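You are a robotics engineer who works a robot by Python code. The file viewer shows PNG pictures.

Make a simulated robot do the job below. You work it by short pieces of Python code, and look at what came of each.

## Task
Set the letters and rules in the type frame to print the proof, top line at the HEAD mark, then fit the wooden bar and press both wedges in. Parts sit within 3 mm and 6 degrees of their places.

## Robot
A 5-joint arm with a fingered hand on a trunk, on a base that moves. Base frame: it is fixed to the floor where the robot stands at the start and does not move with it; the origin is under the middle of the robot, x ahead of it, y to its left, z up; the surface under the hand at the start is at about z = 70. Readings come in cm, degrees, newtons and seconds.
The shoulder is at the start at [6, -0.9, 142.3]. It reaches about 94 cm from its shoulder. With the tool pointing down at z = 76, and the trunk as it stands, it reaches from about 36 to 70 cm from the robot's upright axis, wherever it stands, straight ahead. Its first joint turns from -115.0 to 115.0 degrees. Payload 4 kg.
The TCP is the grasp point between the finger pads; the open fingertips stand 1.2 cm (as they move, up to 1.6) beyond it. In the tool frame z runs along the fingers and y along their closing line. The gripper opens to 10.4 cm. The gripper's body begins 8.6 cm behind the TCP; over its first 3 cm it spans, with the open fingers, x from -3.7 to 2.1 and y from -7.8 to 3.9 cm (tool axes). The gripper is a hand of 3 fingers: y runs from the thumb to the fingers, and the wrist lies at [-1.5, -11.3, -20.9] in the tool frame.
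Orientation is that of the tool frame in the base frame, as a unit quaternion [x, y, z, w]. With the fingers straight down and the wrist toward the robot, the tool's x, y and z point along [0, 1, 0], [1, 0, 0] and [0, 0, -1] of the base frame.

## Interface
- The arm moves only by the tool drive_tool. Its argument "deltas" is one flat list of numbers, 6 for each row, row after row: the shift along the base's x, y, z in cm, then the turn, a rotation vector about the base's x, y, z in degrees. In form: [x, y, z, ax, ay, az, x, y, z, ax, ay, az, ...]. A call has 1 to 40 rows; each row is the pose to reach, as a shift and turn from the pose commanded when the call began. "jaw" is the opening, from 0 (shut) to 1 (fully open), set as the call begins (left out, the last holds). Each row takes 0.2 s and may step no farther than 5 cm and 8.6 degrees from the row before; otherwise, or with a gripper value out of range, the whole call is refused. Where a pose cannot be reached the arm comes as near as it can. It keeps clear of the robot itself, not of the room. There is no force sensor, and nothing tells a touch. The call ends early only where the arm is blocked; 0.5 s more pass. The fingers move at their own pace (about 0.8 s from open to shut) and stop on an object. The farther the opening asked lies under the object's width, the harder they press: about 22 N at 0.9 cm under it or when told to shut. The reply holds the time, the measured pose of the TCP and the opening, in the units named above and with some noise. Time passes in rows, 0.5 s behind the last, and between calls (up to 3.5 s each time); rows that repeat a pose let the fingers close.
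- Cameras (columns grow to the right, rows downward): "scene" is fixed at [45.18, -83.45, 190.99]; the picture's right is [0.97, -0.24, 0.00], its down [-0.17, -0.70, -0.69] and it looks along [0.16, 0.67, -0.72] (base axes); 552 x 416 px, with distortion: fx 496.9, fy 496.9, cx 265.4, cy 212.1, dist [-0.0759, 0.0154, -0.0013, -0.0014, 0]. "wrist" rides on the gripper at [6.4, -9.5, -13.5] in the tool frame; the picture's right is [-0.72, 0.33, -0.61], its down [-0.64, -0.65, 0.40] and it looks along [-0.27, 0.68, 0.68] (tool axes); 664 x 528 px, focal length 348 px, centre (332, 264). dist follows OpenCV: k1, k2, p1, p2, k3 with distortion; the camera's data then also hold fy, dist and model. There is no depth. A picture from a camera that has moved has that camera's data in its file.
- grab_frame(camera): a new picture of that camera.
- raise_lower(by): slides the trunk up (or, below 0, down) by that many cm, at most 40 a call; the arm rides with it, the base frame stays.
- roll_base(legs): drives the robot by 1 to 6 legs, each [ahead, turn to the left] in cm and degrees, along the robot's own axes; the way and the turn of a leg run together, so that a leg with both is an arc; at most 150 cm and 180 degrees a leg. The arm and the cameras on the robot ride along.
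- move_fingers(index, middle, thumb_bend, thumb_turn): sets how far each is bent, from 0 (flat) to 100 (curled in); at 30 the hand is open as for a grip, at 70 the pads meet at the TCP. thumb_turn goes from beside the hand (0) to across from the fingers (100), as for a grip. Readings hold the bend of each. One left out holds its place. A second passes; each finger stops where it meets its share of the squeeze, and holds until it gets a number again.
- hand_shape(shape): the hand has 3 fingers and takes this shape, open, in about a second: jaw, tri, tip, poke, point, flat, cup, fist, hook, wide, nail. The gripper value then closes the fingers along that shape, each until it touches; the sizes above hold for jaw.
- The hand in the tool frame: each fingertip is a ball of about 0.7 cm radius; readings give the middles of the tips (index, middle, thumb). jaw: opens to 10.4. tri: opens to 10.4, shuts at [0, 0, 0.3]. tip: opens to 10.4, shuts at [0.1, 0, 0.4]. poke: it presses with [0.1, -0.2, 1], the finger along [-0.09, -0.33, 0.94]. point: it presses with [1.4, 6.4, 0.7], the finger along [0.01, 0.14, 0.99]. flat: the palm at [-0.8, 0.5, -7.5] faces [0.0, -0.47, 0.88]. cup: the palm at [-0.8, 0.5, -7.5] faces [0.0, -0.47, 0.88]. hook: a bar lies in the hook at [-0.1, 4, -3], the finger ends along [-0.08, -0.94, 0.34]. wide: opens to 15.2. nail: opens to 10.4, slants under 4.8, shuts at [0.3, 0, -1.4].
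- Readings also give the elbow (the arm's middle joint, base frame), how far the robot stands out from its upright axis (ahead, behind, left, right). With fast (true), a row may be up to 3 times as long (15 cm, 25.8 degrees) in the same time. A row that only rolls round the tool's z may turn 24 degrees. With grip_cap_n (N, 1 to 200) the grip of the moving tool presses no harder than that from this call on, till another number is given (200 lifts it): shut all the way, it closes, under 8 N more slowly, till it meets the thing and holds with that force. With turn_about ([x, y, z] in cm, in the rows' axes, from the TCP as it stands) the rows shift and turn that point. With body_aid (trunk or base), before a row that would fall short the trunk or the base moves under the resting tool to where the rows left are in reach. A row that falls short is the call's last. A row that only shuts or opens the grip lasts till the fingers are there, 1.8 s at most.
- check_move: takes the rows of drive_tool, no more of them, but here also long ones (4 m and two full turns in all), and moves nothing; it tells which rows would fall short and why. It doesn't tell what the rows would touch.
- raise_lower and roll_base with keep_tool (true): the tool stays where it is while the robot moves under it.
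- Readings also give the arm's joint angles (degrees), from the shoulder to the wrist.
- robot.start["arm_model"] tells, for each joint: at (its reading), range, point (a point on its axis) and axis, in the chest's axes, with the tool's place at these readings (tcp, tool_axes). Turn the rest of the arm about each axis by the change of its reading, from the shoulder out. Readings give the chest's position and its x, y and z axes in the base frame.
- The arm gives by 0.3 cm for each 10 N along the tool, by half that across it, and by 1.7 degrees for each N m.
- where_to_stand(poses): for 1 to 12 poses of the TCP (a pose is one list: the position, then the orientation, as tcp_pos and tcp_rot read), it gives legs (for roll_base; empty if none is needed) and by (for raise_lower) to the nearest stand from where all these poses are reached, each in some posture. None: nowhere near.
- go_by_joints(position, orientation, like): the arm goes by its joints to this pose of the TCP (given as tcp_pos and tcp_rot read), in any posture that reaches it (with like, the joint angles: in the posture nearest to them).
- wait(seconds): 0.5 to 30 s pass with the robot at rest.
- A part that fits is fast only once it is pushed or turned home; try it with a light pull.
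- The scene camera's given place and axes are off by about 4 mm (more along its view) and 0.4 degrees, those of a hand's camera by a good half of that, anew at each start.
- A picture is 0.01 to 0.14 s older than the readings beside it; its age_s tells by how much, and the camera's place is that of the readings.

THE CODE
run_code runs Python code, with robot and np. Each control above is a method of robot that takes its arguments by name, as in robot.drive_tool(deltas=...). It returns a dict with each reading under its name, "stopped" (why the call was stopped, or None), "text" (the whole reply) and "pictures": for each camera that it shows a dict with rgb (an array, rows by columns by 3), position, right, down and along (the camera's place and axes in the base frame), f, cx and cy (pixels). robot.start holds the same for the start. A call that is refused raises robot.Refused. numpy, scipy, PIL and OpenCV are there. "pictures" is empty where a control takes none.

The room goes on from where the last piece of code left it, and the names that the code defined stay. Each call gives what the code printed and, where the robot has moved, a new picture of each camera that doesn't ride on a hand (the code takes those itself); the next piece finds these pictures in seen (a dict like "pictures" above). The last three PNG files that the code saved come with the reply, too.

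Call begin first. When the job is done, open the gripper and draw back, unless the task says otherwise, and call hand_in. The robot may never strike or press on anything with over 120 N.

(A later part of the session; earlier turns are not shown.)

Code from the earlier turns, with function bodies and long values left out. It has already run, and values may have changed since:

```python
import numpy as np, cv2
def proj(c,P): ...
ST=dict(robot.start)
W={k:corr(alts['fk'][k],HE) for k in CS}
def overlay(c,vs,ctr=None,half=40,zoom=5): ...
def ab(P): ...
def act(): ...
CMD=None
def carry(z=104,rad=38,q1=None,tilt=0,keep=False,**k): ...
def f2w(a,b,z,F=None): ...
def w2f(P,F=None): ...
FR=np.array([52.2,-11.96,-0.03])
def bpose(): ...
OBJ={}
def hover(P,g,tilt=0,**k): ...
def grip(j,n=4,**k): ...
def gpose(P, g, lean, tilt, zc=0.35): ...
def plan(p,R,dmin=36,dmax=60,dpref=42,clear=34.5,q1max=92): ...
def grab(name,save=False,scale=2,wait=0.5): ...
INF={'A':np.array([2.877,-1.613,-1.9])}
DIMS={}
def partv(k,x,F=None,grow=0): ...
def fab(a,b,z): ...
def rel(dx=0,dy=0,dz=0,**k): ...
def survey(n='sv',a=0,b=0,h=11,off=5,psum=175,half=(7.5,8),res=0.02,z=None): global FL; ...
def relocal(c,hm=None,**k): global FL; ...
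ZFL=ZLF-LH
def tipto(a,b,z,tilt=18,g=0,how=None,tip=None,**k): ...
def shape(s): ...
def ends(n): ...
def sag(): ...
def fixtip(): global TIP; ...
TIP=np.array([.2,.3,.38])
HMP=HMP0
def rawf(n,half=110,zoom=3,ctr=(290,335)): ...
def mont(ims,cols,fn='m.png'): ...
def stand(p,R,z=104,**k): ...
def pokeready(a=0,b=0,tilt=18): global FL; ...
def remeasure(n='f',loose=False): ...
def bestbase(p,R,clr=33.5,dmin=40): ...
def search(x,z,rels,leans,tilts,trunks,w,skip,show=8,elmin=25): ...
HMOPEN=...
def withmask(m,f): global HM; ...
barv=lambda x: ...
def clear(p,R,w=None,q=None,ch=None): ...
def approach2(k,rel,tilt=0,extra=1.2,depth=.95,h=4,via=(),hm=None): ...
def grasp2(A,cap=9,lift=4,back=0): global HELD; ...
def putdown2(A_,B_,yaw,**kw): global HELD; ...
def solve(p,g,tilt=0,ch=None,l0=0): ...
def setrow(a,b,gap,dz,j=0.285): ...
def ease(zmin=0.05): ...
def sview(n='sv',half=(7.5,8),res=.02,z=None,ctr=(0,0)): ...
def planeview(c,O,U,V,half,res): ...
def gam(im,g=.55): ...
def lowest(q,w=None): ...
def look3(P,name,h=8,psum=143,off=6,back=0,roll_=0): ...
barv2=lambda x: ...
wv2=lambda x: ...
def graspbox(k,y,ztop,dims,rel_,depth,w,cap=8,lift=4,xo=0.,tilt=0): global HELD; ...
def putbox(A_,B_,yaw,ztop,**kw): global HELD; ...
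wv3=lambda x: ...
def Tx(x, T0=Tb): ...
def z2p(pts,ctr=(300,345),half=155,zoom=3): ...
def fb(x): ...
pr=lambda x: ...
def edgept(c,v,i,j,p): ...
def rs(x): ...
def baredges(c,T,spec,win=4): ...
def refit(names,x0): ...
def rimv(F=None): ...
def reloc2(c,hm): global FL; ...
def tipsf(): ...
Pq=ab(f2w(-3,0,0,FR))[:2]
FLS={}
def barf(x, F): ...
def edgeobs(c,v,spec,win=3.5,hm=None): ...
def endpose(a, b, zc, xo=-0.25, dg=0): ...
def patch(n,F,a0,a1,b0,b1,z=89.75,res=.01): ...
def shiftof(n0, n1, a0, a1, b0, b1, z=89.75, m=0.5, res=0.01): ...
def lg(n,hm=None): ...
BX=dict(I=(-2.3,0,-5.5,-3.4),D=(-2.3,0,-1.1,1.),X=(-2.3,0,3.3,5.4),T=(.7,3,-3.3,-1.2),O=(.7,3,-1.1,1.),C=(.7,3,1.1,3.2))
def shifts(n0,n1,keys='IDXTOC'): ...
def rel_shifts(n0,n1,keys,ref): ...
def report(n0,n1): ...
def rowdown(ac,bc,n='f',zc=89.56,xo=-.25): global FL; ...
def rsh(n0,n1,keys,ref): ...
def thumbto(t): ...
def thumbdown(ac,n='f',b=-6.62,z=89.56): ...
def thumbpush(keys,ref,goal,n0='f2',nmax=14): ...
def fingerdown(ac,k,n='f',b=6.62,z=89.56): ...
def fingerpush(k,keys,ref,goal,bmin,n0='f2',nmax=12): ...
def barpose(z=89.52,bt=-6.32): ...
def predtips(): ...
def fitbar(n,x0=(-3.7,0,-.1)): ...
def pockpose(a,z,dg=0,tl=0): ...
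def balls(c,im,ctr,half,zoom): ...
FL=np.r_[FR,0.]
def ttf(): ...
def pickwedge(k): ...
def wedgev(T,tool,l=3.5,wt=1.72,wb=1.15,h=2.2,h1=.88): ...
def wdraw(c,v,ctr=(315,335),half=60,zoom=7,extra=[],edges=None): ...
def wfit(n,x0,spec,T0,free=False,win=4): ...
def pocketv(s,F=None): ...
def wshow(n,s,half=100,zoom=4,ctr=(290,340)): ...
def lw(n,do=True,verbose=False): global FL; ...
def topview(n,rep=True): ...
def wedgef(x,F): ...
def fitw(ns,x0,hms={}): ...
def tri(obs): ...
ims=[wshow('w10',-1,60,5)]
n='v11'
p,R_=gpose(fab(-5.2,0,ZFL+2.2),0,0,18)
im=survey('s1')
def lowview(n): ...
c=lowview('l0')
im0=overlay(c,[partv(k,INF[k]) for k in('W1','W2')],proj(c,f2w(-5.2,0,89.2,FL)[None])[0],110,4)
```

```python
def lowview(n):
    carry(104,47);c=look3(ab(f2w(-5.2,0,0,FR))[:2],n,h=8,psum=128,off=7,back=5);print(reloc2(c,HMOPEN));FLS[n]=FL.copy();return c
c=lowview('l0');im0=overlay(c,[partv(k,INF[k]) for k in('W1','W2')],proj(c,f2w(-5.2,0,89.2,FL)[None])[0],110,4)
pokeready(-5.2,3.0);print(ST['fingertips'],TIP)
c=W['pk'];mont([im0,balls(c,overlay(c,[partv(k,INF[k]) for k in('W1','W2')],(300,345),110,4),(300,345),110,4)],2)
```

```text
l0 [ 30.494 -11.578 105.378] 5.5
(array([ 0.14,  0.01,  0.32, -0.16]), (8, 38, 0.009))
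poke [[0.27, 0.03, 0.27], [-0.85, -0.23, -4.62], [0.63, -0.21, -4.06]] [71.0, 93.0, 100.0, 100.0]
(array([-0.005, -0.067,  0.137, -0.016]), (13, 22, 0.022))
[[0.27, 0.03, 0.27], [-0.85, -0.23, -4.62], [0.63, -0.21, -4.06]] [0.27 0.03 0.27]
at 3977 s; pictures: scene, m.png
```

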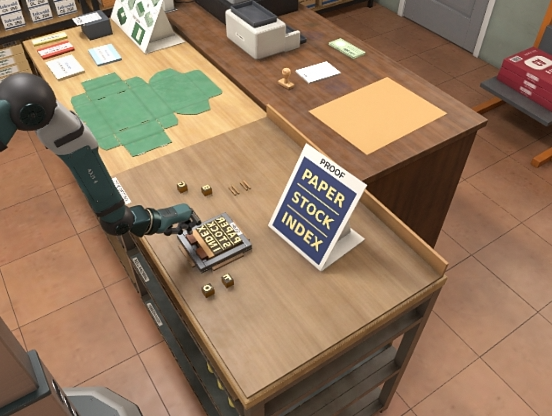

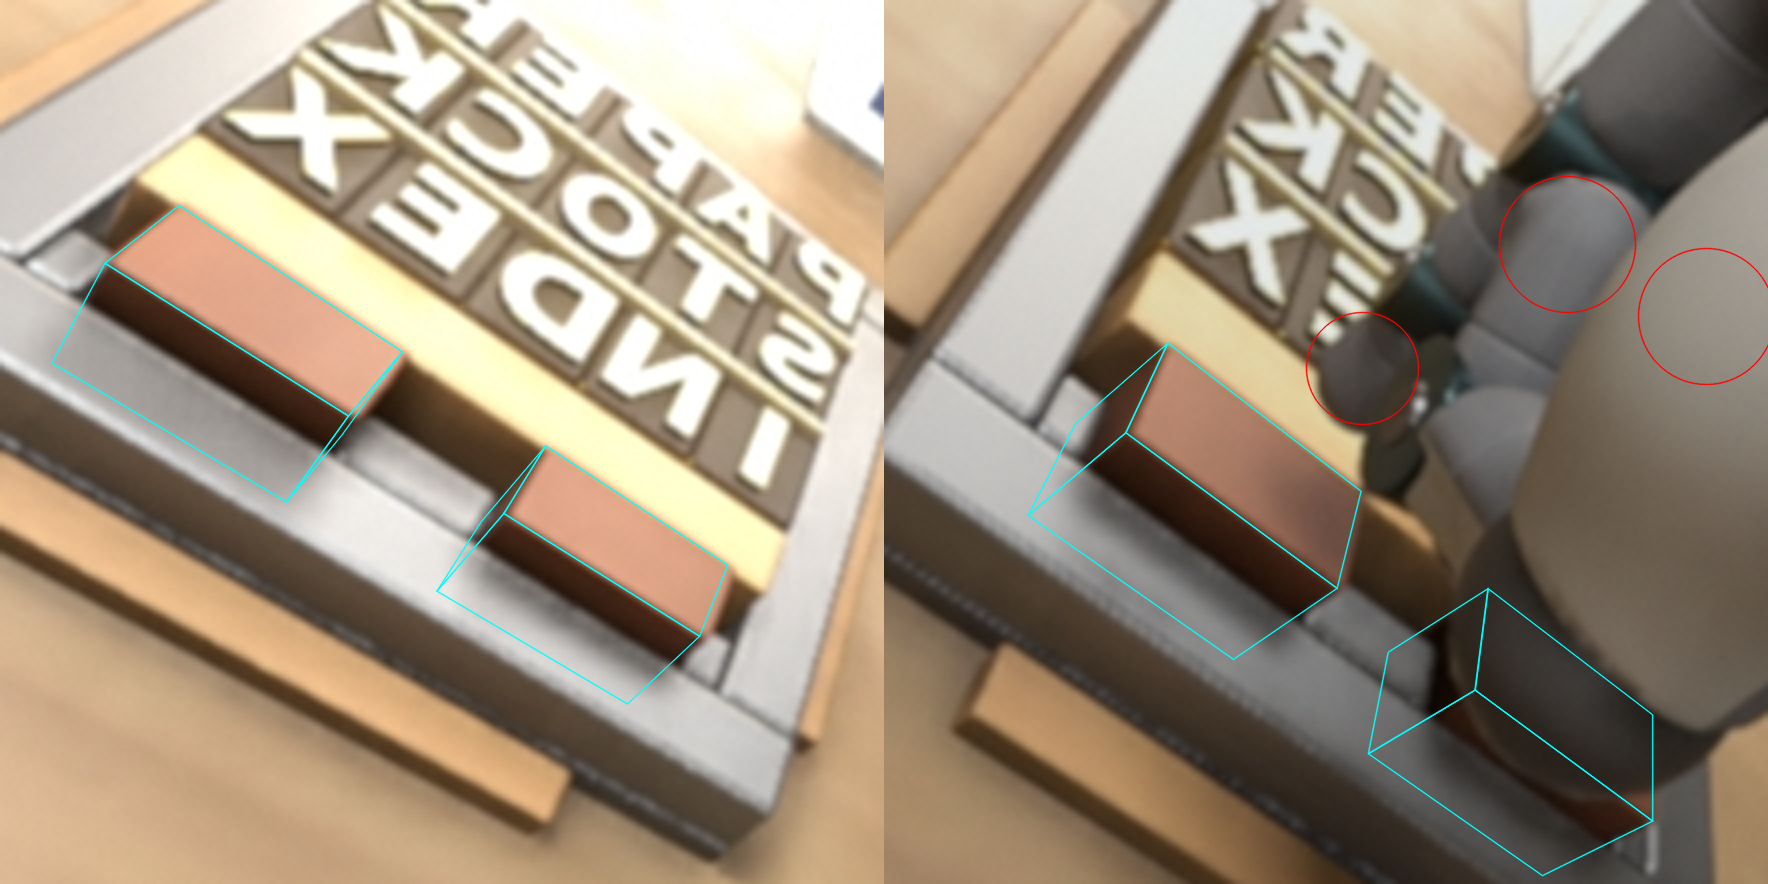

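```python
def presswedge(b,a=-5.2,smax=1.0,zs=(90.25,90.05,89.85,89.65,89.45,89.25,89.05,88.85,88.65)):
    tipto(a,b,91.0,18,step=.4);c=grab('pk');print(relocal(c,hm=HMP));fixtip();tipto(a,b,90.5,18,step=.15);print('free',sag(),TIP);ims=[]
    try:
        for z in zs:
            tipto(a,b,z,18,step=.1);s=sag();t=np.array(ST['fingertips'][0]);p,R=act();print(z,'sag',np.round(s,2),'tip',t,'at',np.round(w2f(p+R@t,FL)-[0,0,FL[3]],2))
            if s[2]>=smax or np.linalg.norm(t-TIP)>.7 or np.hypot(*s[:2])>.6:break
    except RuntimeError:print('blocked')
    c=grab('pr',wait=1.0);print('held',sag(),ST['fingertips'][0]);ims.append(rawf('pr',110,4,(300,345)))
    tipto(a,b,90.6,18,step=.2);c=grab('pr2');ims.append(rawf('pr2',110,4,(300,345)));tipto(a,b,92.5,18,step=.6);return ims
ims=presswedge(2.96);mont(ims,2)
```

```text
(array([-0.102, -0.113,  0.356, -0.107]), (10, 24, 0.016))
free [ 0.128 -0.05  -0.093] [0.27 0.03 0.27]
90.25 sag [ 0.08 -0.05  0.13] tip [0.27 0.03 0.27] at [-5.12  2.91 90.38]
90.05 sag [ 0.07 -0.05  0.29] tip [0.27 0.03 0.27] at [-5.13  2.91 90.34]
89.85 sag [ 0.25 -0.04  0.48] tip [0.27 0.03 0.27] at [-4.95  2.92 90.34]
89.65 sag [0.12 0.06 0.66] tip [0.2  0.03 0.3 ] at [-5.06  2.95 90.28]
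89.45 sag [0.19 0.06 0.77] tip [ 0.28 -0.01  0.33] at [-5.03  3.03 90.15]
89.25 sag [0.17 0.06 0.93] tip [0.19 0.14 0.28] at [-4.92  2.94 90.21]
89.05 sag [0.23 0.06 1.19] tip [0.19 0.14 0.28] at [-4.86  2.94 90.27]
note: pr reading - command [0.227 0.064 1.194] [-0.071  0.085  1.307]
held [0.227 0.064 1.194] [0.19, 0.14, 0.28]
at 3993 s; pictures: scene, m.png
```

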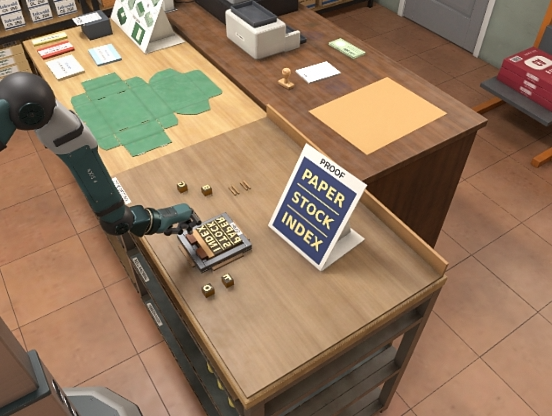

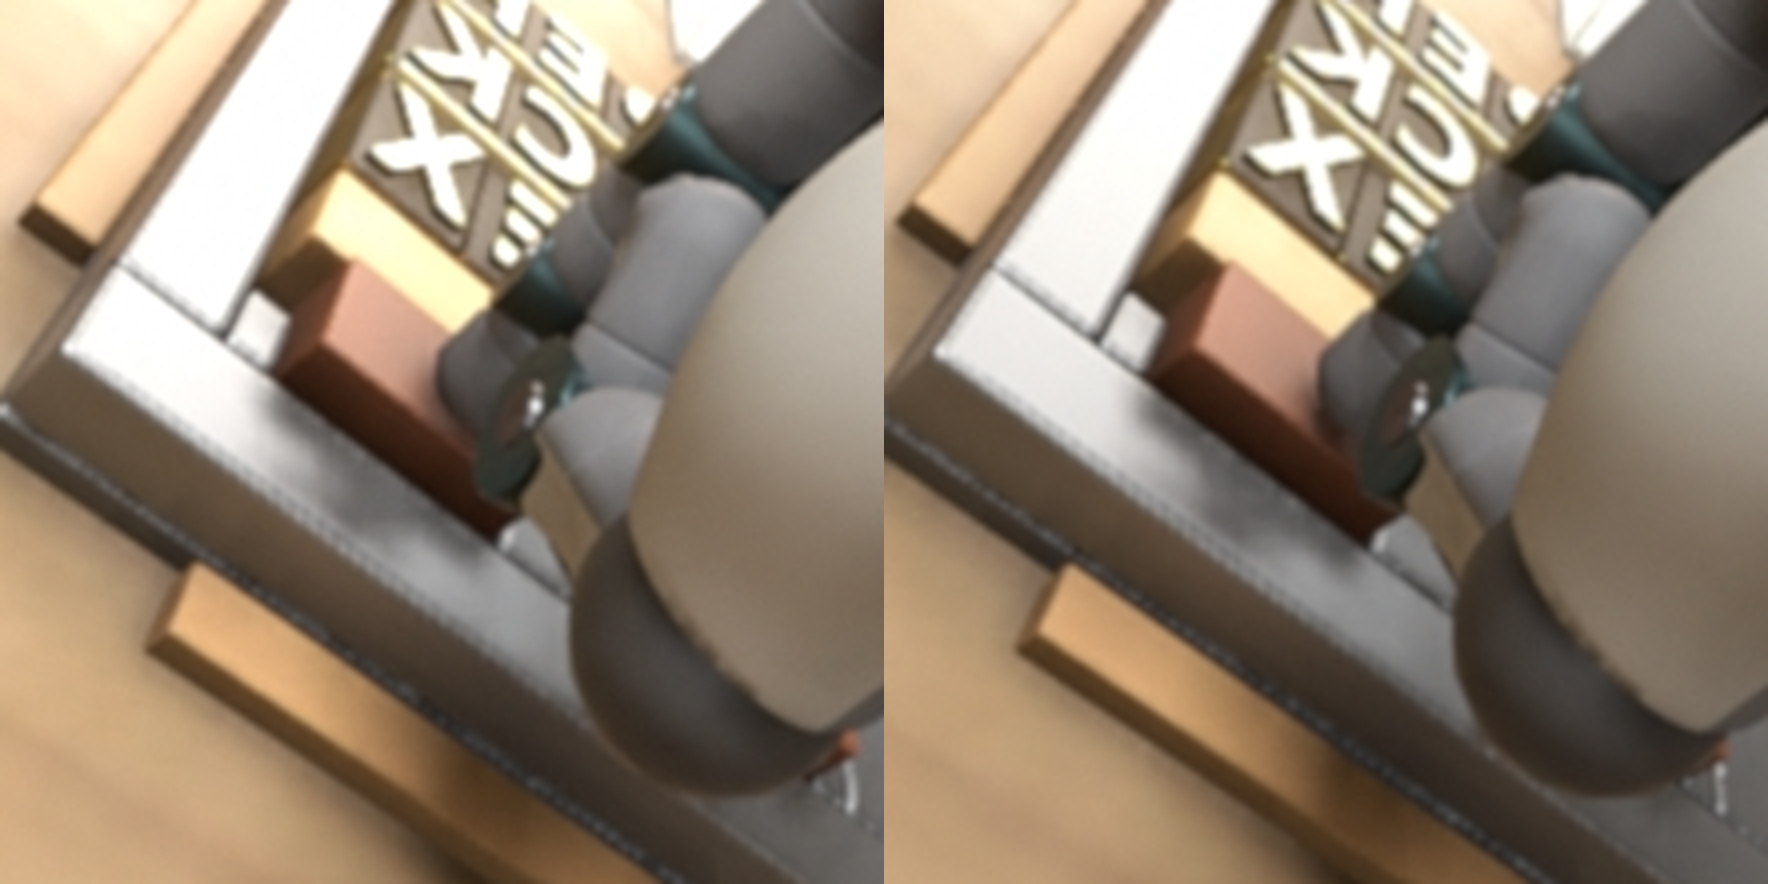

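```python
tipto(-5.2,2.96,96,18,step=1.2);FL=np.r_[FR,0]
print(stand(*gpose(fab(-5.2,-3.05,ZFL+2.5),0,0,18)),bpose())
tipto(-5.2,-3.05,98,18,how=hover);print(tipto(-5.2,-3.05,ZFL+4.5,18,how=hover));c=grab('pk');print(relocal(c,hm=HMP))
ims=presswedge(-3.05,a=-5.25);mont(ims,2)
```

```text
(np.float64(-0.4167026513150514), np.float64(40.94740641631872)) [-11.306 -22.937  90.06 ]
0.14262263945261236
(array([-0.028, -0.112,  0.271, -0.   ]), (13, 19, 0.005))
(array([ 0.009, -0.135,  0.454, -0.   ]), (3, 19, 0.008))
free [-0.057 -0.078 -0.082] [0.28 0.11 0.34]
90.25 sag [-0.07 -0.08 -0.02] tip [0.28 0.11 0.34] at [-5.32 -3.13 90.23]
90.05 sag [0.04 0.03 0.17] tip [ 0.18 -0.14  0.27] at [-5.47 -3.12 90.21]
89.85 sag [0.02 0.03 0.33] tip [ 0.2  -0.01  0.24] at [-5.37 -3.1  90.24]
89.65 sag [0.1  0.04 0.54] tip [ 0.2  -0.01  0.24] at [-5.29 -3.09 90.25]
89.45 sag [0.04 0.04 0.62] tip [ 0.2  -0.01  0.24] at [-5.35 -3.09 90.13]
89.25 sag [0.1  0.04 0.89] tip [0.14 0.15 0.31] at [-5.12 -3.16 90.18]
89.05 sag [0.31 0.04 1.06] tip [ 0.22 -0.05  0.23] at [-5.12 -3.07 90.17]
note: pr reading - command [0.549 0.047 1.169] [0.52  0.082 1.31 ]
held [0.549 0.047 1.169] [0.37, -0.5, 0.09]
at 4016 s; pictures: scene, m.png
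```

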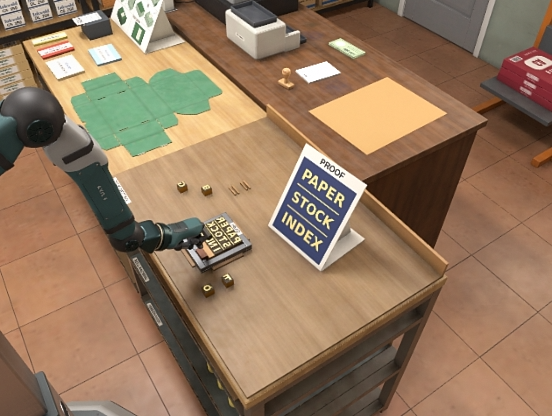

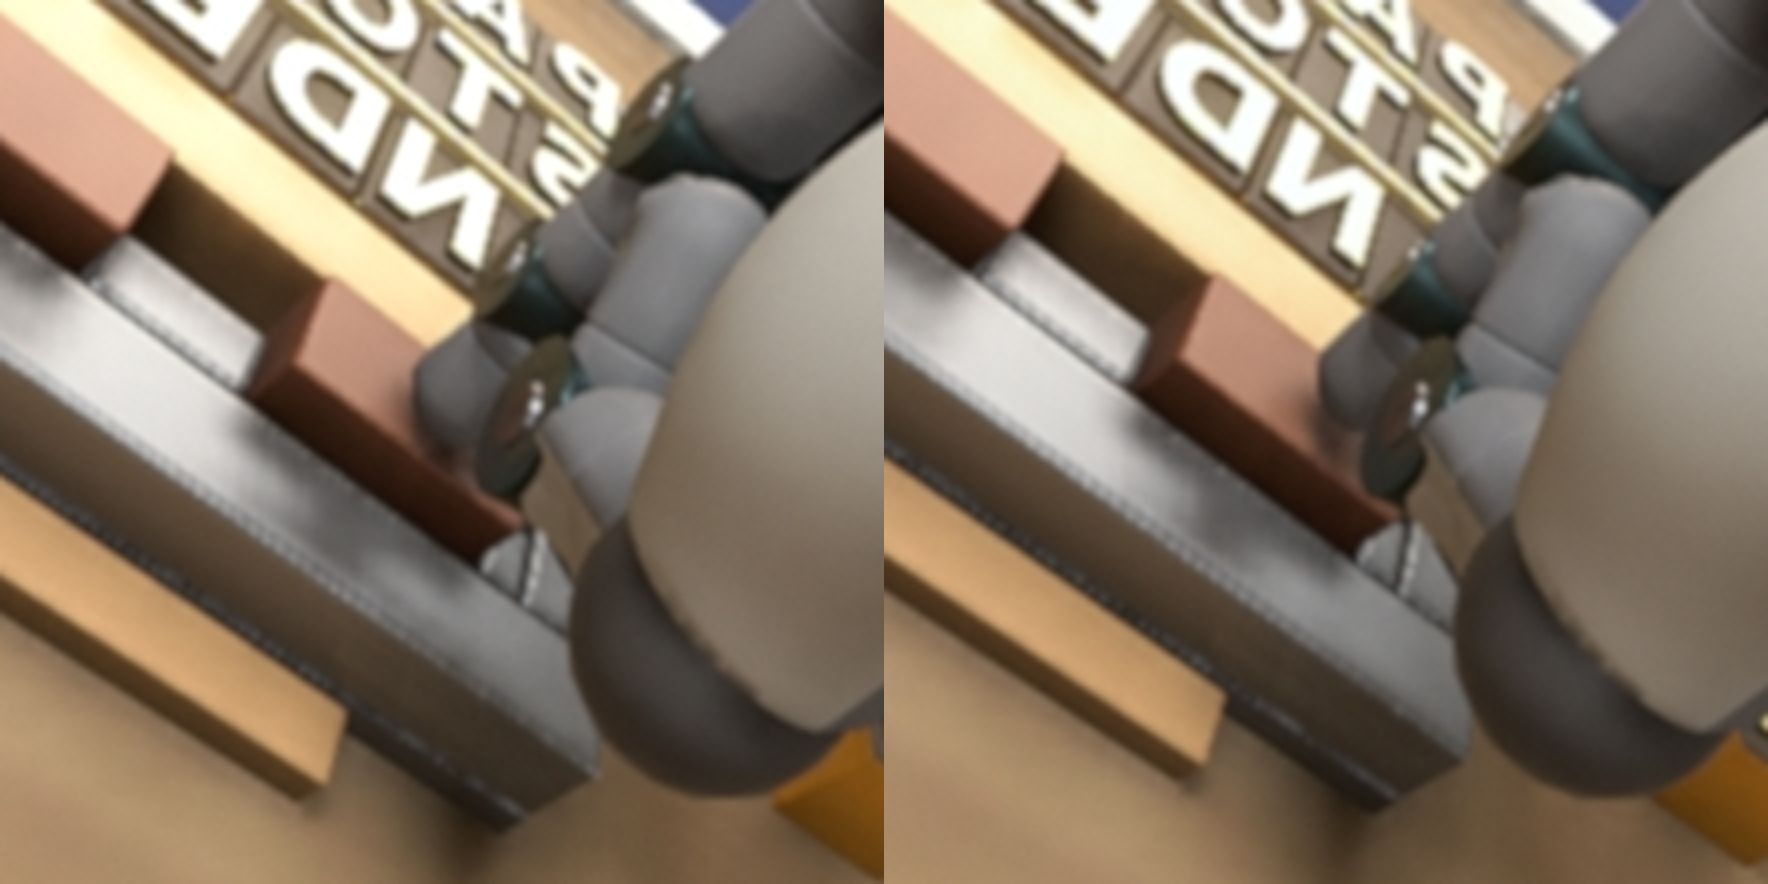

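```python
tipto(-5.2,-3.05,97,18,step=1.2);carry(104,47);shape('jaw');shape('tip');grip(1,n=3)
print(stand(*gpose(fab(-5.2,0,ZFL+2.2),0,0,18)),bpose())
c=lowview('l1')
im=survey('s2');FLS['s2']=FL.copy();report('s1','s2')
BX.update(WL=(-6.3,-4.1,.9,5.0),WR=(-6.3,-4.1,-5.1,-1.0))
for a_,b_ in(('s1','s2'),('l0','l1')):print(a_,b_,[shiftof(a_,b_,*BX[k],z=89.65) for k in('WL','WR','D32')])
mont([im,overlay(c,[partv(k,INF[k],FLS['l1']) for k in('W1','W2')],proj(c,f2w(-5.2,0,89.2,FL)[None])[0],110,4)],2)
```

```text
jaw [[0.57, 5.59, 0.39], [-1.14, 5.93, 0.43], [0.01, -5.92, 0.19]] [32.0, 30.0, 30.0, 97.0]
tip [[0.07, 5.86, 0.16], [-0.96, -0.4, -4.67], [0.01, -5.92, 0.19]] [30.0, 93.0, 30.0, 97.0]
(np.float64(-0.2548141571495293), np.float64(41.054938222875165)) [-11.405 -19.901  90.034]
l1 [ 30.493 -11.569 105.378] 5.4
(array([ 0.1 ,  0.01,  0.31, -0.14]), (9, 38, 0.01))
frame [ 0.135 -0.039 -0.362  0.052] (33, 32, 0.018)
da
 [[-0.   -0.   -0.   -0.   -0.01]
 [-0.01 -0.01 -0.01 -0.02 -0.02]
 [-0.01 -0.01 -0.01 -0.01 -0.02]] 
db
 [[-0.   -0.01 -0.01 -0.01 -0.02]
 [-0.   -0.   -0.01 -0.01 -0.01]
 [-0.   -0.01 -0.   -0.   -0.  ]]
rules [[-0.01, -0.0, 0.93], [-0.02, -0.01, 0.93], [-0.01, -0.0, 0.93], [-0.02, -0.0, 0.89]]
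lug [-0.01  0.04  0.95] bar [-0.02 -0.    0.95] [-0.    0.01  0.98]
s1 s2 [array([-0.01,  0.05,  0.96]), array([-0.  ,  0.04,  0.97]), array([-0.01, -0.01,  0.96])]
l0 l1 [array([0.01, 0.05, 0.98]), array([0.02, 0.04, 0.98]), array([-0.01, -0.01,  0.94])]
at 4038 s; pictures: scene, m.png
```

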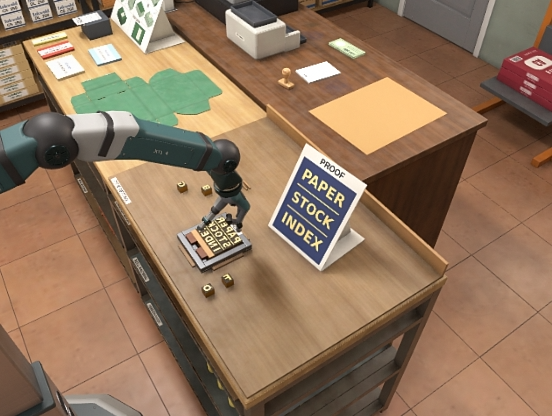

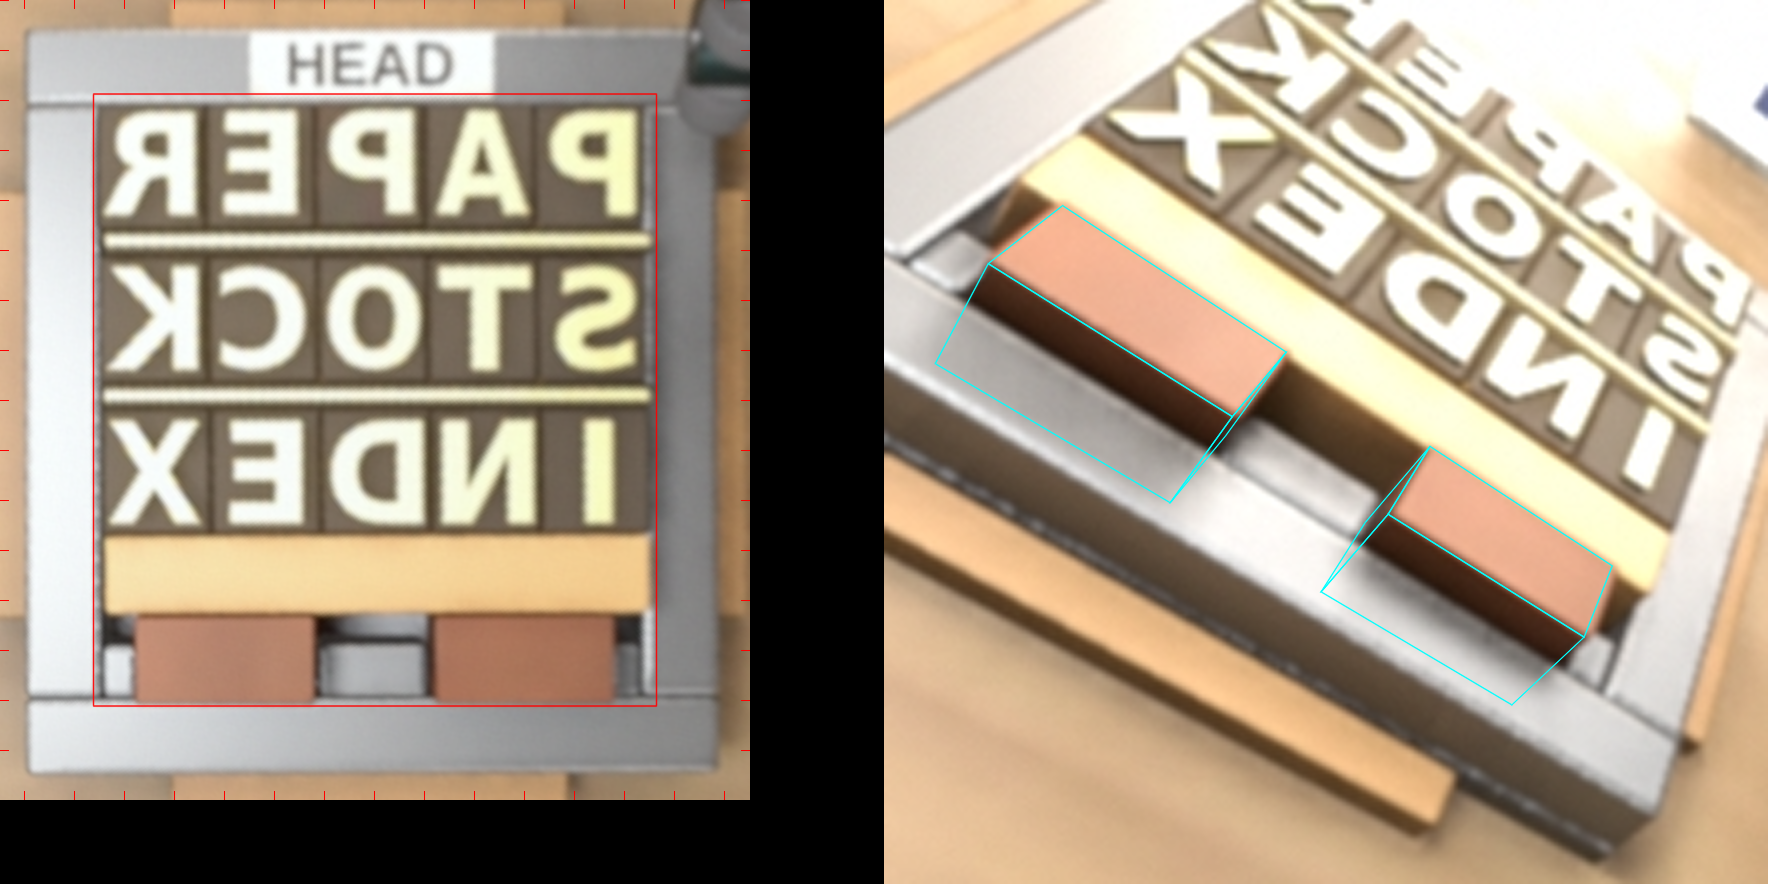

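```python
pokeready(-5.4,0);fixtip()
tipto(-5.42,0,90.8,18,step=.4);c=grab('pk');print(relocal(c,hm=HMP));fixtip()
tipto(-5.42,0,89.58,18,step=.15);print(sag(),ST['fingertips'][0]);c=grab('n0');FLS['n0']=FL.copy();print(relocal(c,hm=HMP));FLS['n0']=FL.copy()
BX.update(WLe=(-6.3,-4.1,3.6,5.0),Lg=(-7.9,-6.3,5.0,7.4))
ims=[rawf('n0',110,4,(280,320))]
for b in(.35,.5,.62,.74):
    tipto(-5.42,b,89.58,18,step=.06);c=grab('n1');relocal(c,hm=HMP);FLS['n1']=FL.copy()
    print(b,np.round(sag(),2),ST['fingertips'][0],shiftof('n0','n1',*BX['WLe'],z=89.65),shiftof('n0','n1',*BX['X30']))
ims.append(rawf('n1',110,4,(280,320)))
tipto(-5.42,0,89.58,18,step=.12);c=grab('n2');relocal(c,hm=HMP);FLS['n2']=FL.copy();print(shiftof('n0','n2',*BX['WLe'],z=89.65),shiftof('n0','n2',*BX['X30']))
mont(ims,2)
```

```text
poke [[0.16, 0.11, 0.29], [-0.86, -0.36, -4.7], [0.52, -0.35, -4.08]] [71.0, 93.0, 100.0, 100.0]
(array([ 0.069, -0.072,  0.341, -0.057]), (5, 20, 0.008))
(array([ 0.162, -0.083,  0.431, -0.   ]), (4, 19, 0.009))
[-0.042  0.007 -0.017] [0.16, 0.11, 0.29]
(array([ 0.091, -0.104,  0.407,  0.   ]), (4, 19, 0.007))
0.35 [ 0.1  -0.11 -0.06] [0.16, 0.11, 0.29] [ 0.01 -0.03  0.98] [ 0.04 -0.03  0.95]
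0.5 [ 0.06  0.02 -0.08] [0.11, 0.02, 0.26] [-0.   -0.03  0.98] [-0.01 -0.03  0.94]
0.62 [ 0.01  0.01 -0.11] [0.11, 0.03, 0.3] [-0.01 -0.04  0.98] [-0.02 -0.03  0.94]
0.74 [ 0.01  0.03 -0.15] [0.11, 0.03, 0.3] [-0.   -0.03  0.98] [ 0.05 -0.03  0.94]
[ 0.01 -0.01  0.98] [ 0.05 -0.02  0.93]
at 4064 s; pictures: scene, m.png
```

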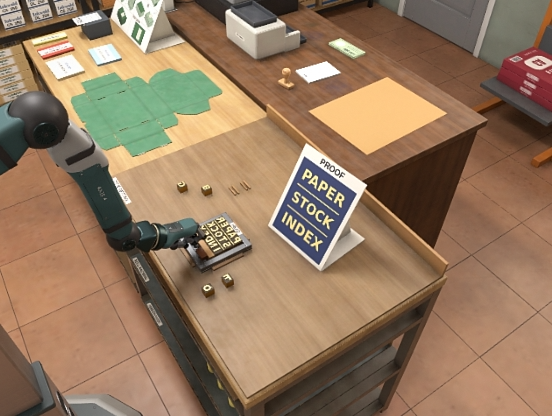

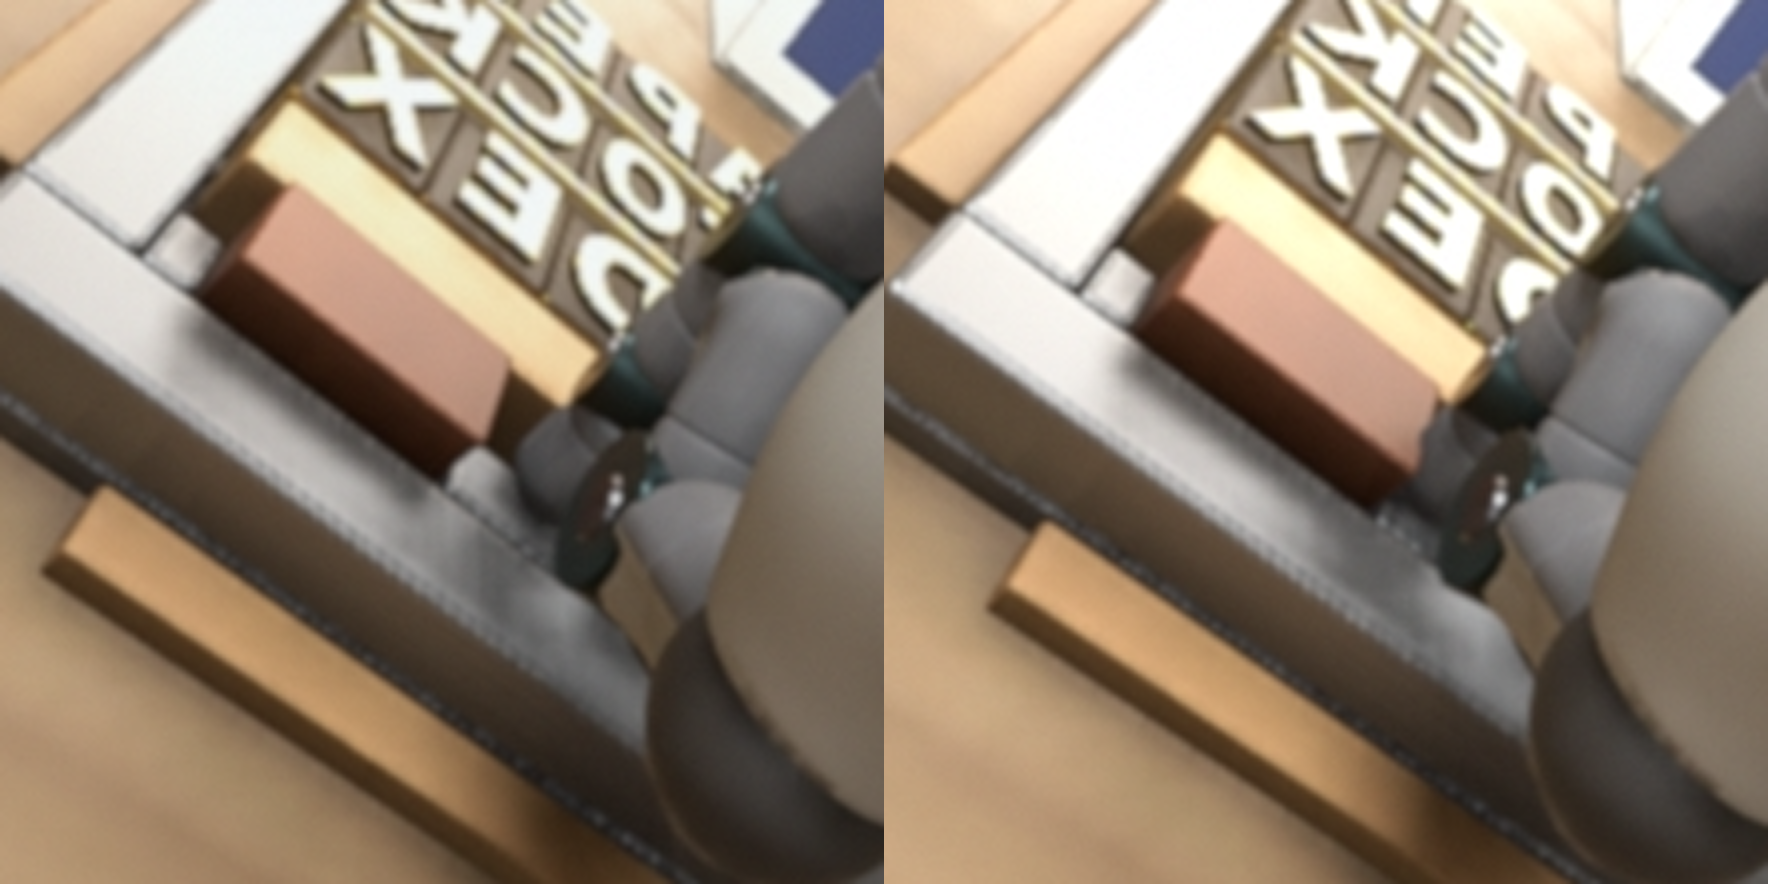

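```python
for b in(.74,.86,.98,1.1):
    tipto(-5.42,b,89.62,18,step=.08);c=grab('n1');relocal(c,hm=HMP);FLS['n1']=FL.copy()
    s1=shiftof('n0','n1',*BX['WLe'],z=89.65);s2=shiftof('n0','n1',*BX['X30']);print(b,np.round(sag(),2),np.round(FL-FLS['n0'],2),ST['fingertips'][0],s1,s2)
    if s1[1]-s2[1]>.05:break
ims=[rawf('n1',110,4,(280,320))];FL=FLS['n0'].copy()
tipto(-5.42,0,89.62,18,step=.12);c=grab('n2');relocal(c,hm=HMP);FLS['n2']=FL.copy();print(shiftof('n0','n2',*BX['WLe'],z=89.65),shiftof('n0','n2',*BX['X30']))
mont(ims+[rawf('n2',110,4,(280,320))],2)
```

```text
0.74 [ 0.1   0.01 -0.02] [-0.12  0.05 -0.28 -0.02] [0.11, 0.03, 0.3] [-0.   -0.04  0.97] [-0.   -0.04  0.94]
0.86 [ 0.08 -0.03  0.08] [-0.06  0.08 -0.3  -0.09] [0.17, 0.06, 0.34] [-0.04  0.06  0.96] [ 0.05 -0.05  0.94]
[-0.03  0.08  0.98] [-0.02  0.02  0.95]
at 4071 s; pictures: scene, m.png
```

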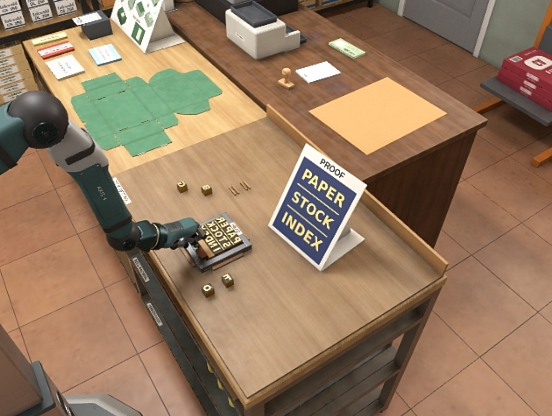

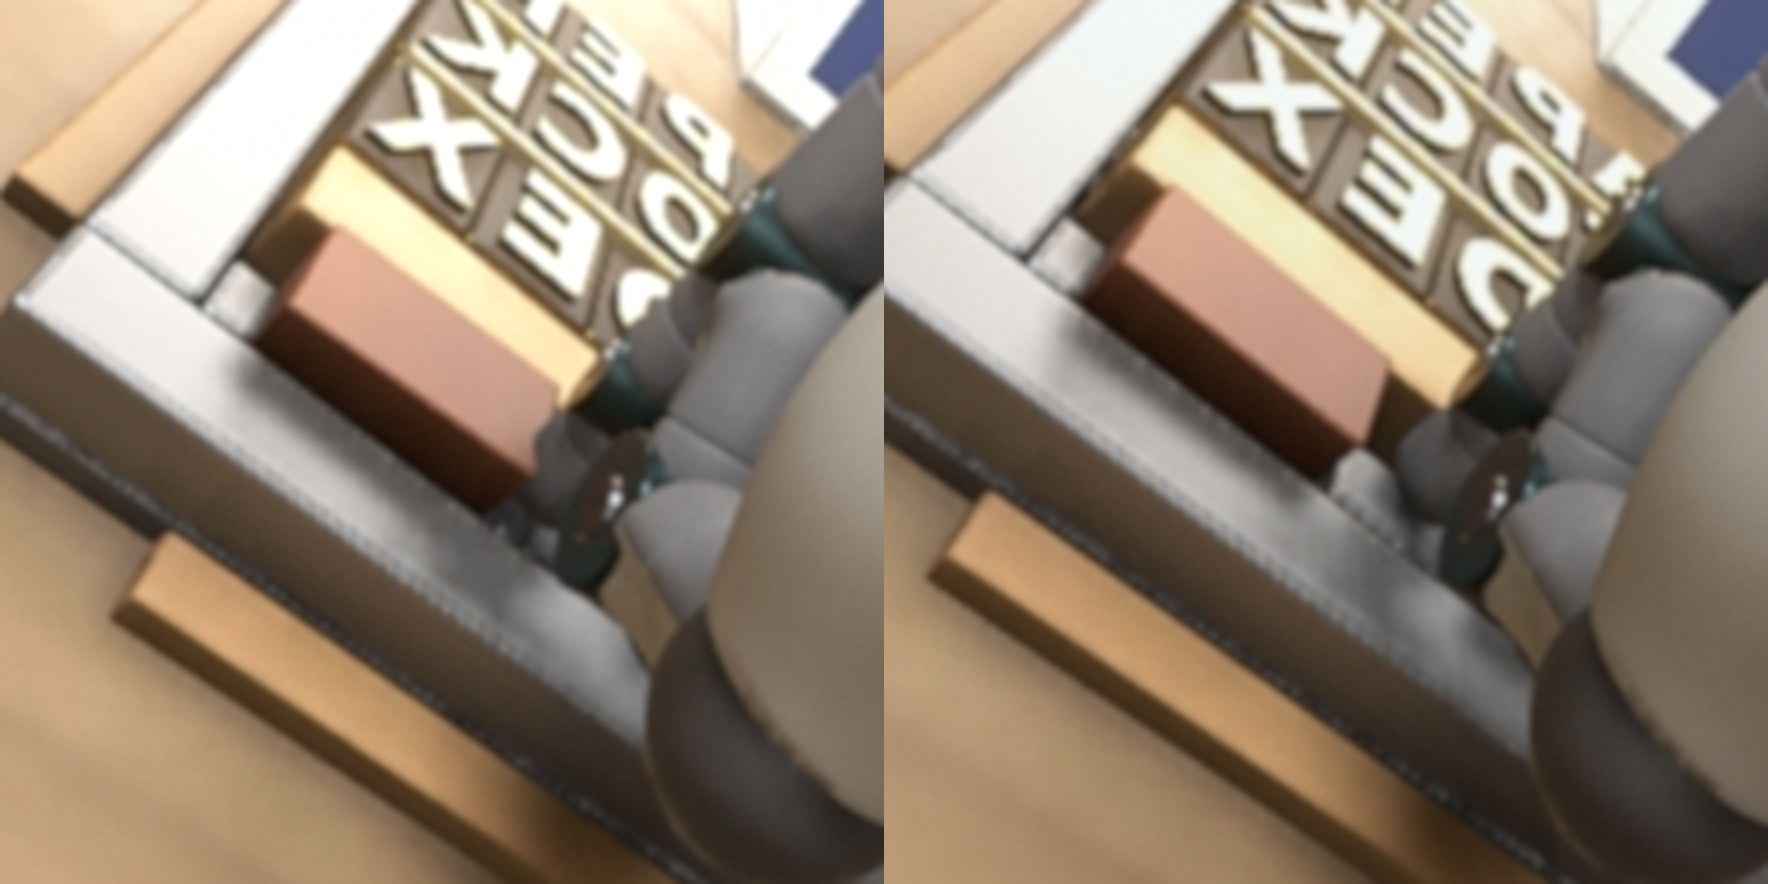

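```python
tipto(-5.42,0,92.5,18,step=.5);tipto(-3,0,95,18,step=1.2);FL=np.r_[FR,0]
print(stand(*gpose(fab(4.3,0,ZFL+2.5),0,0,18)),bpose())
def drag(a,b,da,db,zc=90.47,press=.2):
    global FL
    FL=np.r_[FR,0]+[.03,-.07,0,0];fixtip()
    tipto(a,b,92.3,18,step=1.2);tipto(a,b,zc+.35,18,step=.4);s0=sag()
    tipto(a,b,zc-press,18,step=.08);s1=sag()
    if s1[2]<.1:tipto(a,b,zc-press-.1,18,step=.05);press+=.1;s1=sag()
    c=grab('d0');im0=rawf('d0',75,4,(290,330))
    tipto(a+da,b+db,zc-press,18,step=.05,hold=2);s2=sag();c=grab('d1');im1=rawf('d1',75,4,(290,330));print(np.round([s0,s1,s2],2).tolist(),ST['fingertips'][0])
    tipto(a+da*.85,b+db*.85,zc+.3,18,step=.08);tipto(a+da,b+db,92.3,18,step=.6);return [im0,im1]
tipto(4.3,-4.4,96,18,how=hover)
ims=drag(4.25,-4.4,.4,-.2)
def resurvey(n,ref='s2'):
    p=ab(CMD[0]);rel(dz=max(0,98-p[2]),step=1.5);im=survey(n);FLS[n]=FL.copy();report(ref,n);return im
mont([resurvey('s3')]+ims,3)
```

```text
(np.float64(-0.35815930820435815), np.float64(50.57128607975724)) [-11.431 -19.833  90.034]
[[-0.0, -0.05, -0.09], [0.01, 0.07, 0.14], [0.08, 0.0, 0.15]] [0.16, 0.0, 0.28]
frame [ 0.092 -0.008 -0.103  0.094] (33, 31, 0.016)
da
 [[0.01 0.01 0.01 0.01 0.05]
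 [0.01 0.01 0.01 0.01 0.01]
 [0.01 0.01 0.01 0.01 0.01]] 
db
 [[-0.   -0.   -0.   -0.   -0.03]
 [-0.    0.01 -0.   -0.   -0.  ]
 [-0.   -0.   -0.   -0.   -0.  ]]
rules [[-0.0, -0.0, 0.93], [0.01, -0.01, 0.91], [-0.0, -0.0, 0.92], [-0.0, -0.0, 0.88]]
lug [-0.    0.02  0.94] bar [-0.    0.01  0.95] [-0.   -0.01  0.99]
at 4090 s; pictures: scene
```

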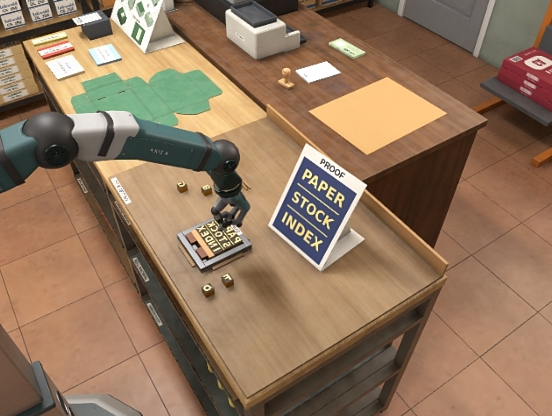

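```python
mont(ims,2,'m2.png');mont([sview('s3')],1)
```

```text
at 4090 s; pictures: m2.png, m.png
```

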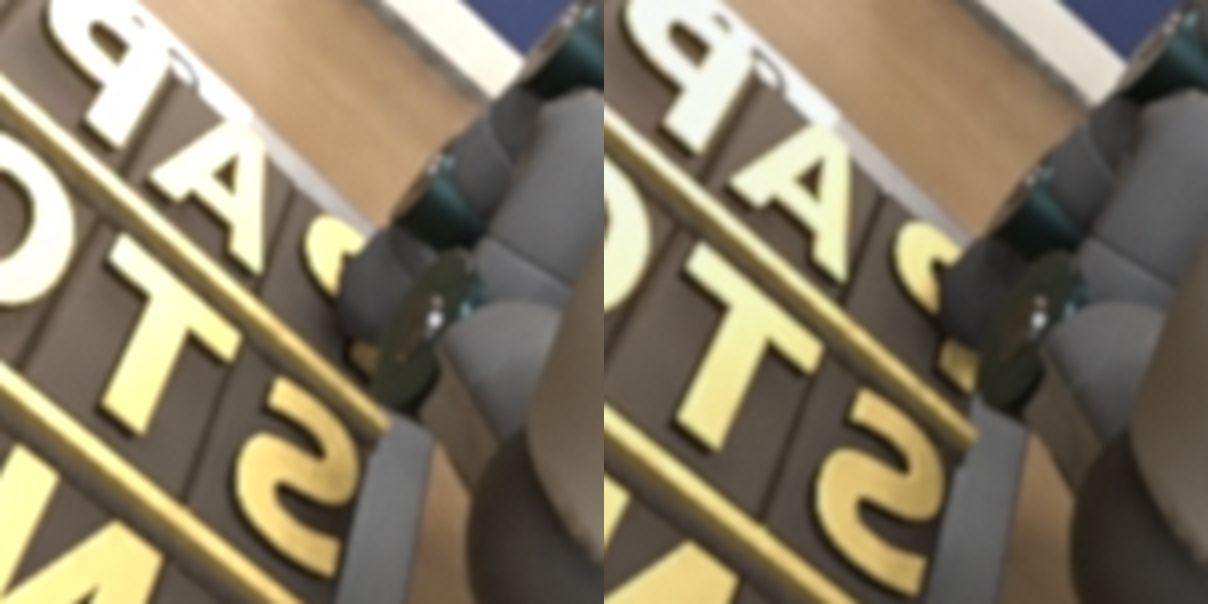

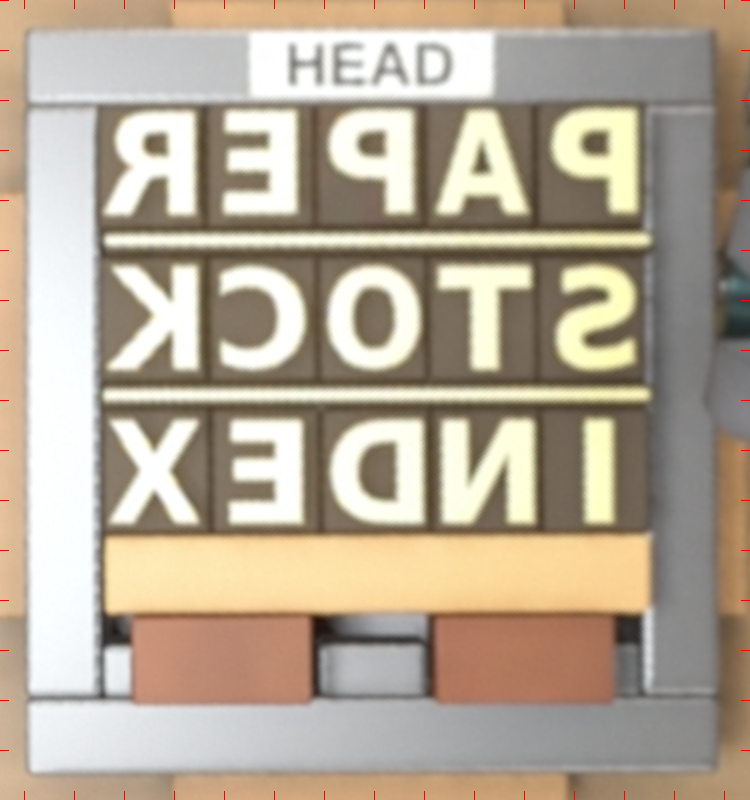

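```python
carry(104,50);tipto(4.2,-4.4,96,18,how=hover)
ims=drag(4.15,-4.45,.6,-.3,press=.4)
im=resurvey('s4');mont(ims,2,'m2.png');mont([im],1)
```

```text
note: d0 reading - command [ 0.229 -0.042  0.471] [ 0.19  -0.029  0.51 ]
[[0.09, -0.03, 0.04], [0.16, -0.04, 0.35], [0.03, 0.11, 0.33]] [0.17, 0.43, 0.38]
frame [ 0.078  0.001 -0.283  0.111] (33, 31, 0.015)
da
 [[-0.   -0.   -0.    0.01  0.17]
 [-0.    0.01  0.01  0.01  0.01]
 [ 0.01  0.01  0.02  0.02  0.02]] 
db
 [[-0.    0.01  0.01  0.01 -0.08]
 [-0.    0.01  0.01  0.01  0.02]
 [-0.   -0.   -0.   -0.    0.01]]
rules [[-0.0, -0.0, 0.94], [0.03, 0.01, 0.81], [-0.0, -0.0, 0.92], [0.01, -0.0, 0.87]]
lug [0.01 0.02 0.95] bar [ 0.01 -0.    0.95] [ 0.01 -0.    0.98]
at 4111 s; pictures: scene, m2.png, m.png
```

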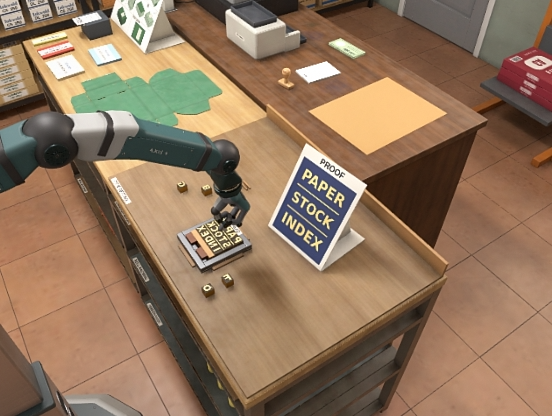

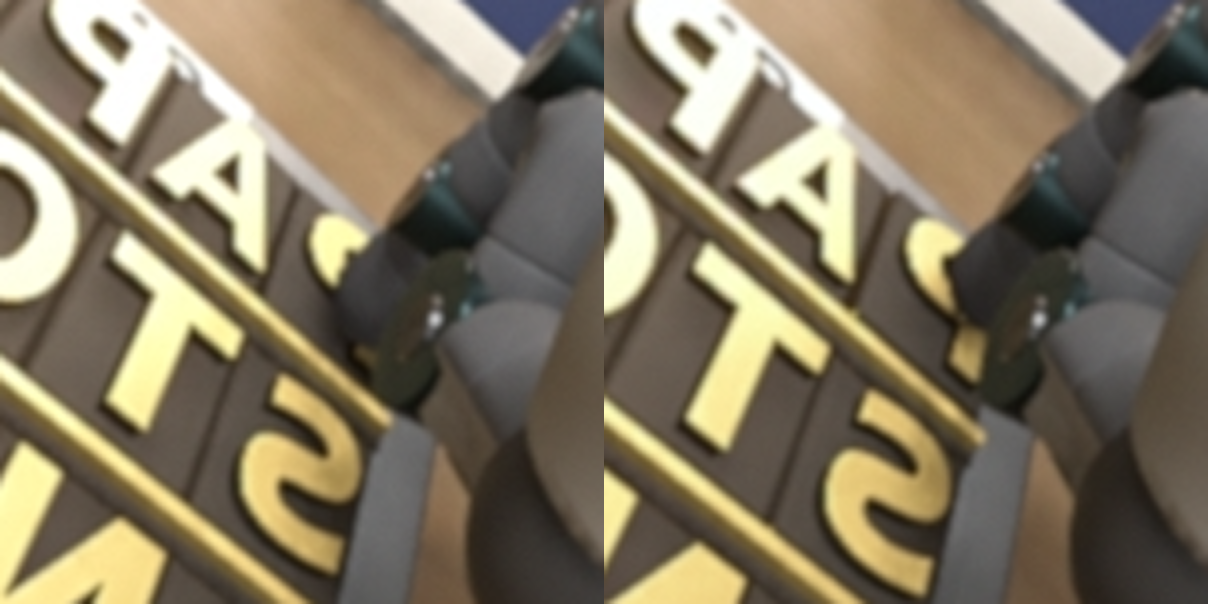

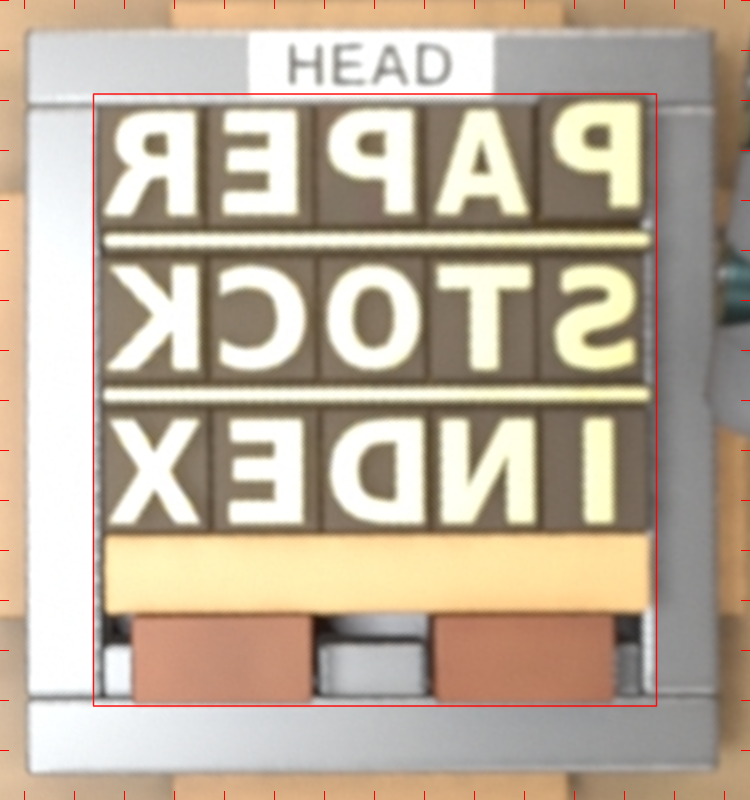

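```python
carry(104,50);tipto(4.2,-2.2,96,18,how=hover)
for b,db in((-2.15,-.25),(0.05,-.05),(2.25,0.05),(4.4,.2)):drag(4.15,b,.58,db,press=.4)
tipto(3,4.2,93,18,step=1.);drag(-1.35,4.05,0,.36,press=.4)
im=resurvey('s5');mont([im],1)
```

```text
note: d0 reading - command [0.208 0.012 0.402] [ 0.16  -0.043  0.538]
[[-0.09, 0.01, -0.06], [0.15, 0.01, 0.37], [-0.08, 0.13, 0.17]] [0.38, -0.9, -0.21]
note: d0 reading - command [0.05  0.097 0.405] [-0.126  0.12   0.52 ]
[[0.01, -0.03, 0.0], [-0.02, 0.1, 0.29], [0.09, 0.02, 0.38]] [0.24, 0.09, 0.23]
note: d0 reading - command [0.085 0.03  0.408] [-0.077  0.044  0.463]
note: d1 reading - command [0.171 0.003 0.388] [0.001 0.008 0.333]
[[0.05, 0.02, 0.06], [0.01, 0.03, 0.29], [0.09, 0.0, 0.33]] [0.21, 0.15, 0.34]
note: d1 reading - command [ 0.097 -0.005  0.415] [-0.12   0.089  0.452]
[[0.16, 0.04, 0.03], [0.09, -0.08, 0.26], [0.1, -0.0, 0.42]] [0.23, 0.14, 0.4]
note: d0 reading - command [0.113 0.057 0.427] [-0.003 -0.001  0.573]
note: d1 reading - command [0.091 0.049 0.4  ] [ 0.054 -0.126  0.455]
[[0.15, -0.06, -0.02], [0.01, 0.05, 0.29], [0.09, 0.05, 0.4]] [0.19, 0.24, 0.29]
frame [-0.003 -0.023 -0.143  0.078] (33, 30, 0.017)
da
 [[0.16 0.15 0.13 0.16 0.18]
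 [0.02 0.02 0.01 0.01 0.01]
 [0.02 0.02 0.02 0.02 0.02]] 
db
 [[ 0.02  0.02  0.01 -0.05 -0.08]
 [-0.    0.01 -0.   -0.   -0.  ]
 [ 0.12 -0.   -0.01 -0.   -0.  ]]
rules [[0.01, -0.01, 0.78], [-0.0, 0.01, 0.77], [0.02, -0.0, 0.92], [0.01, -0.0, 0.89]]
lug [0.01 0.02 0.94] bar [ 0.01 -0.    0.95] [ 0.01 -0.01  0.98]
at 4182 s; pictures: scene, m.png
```

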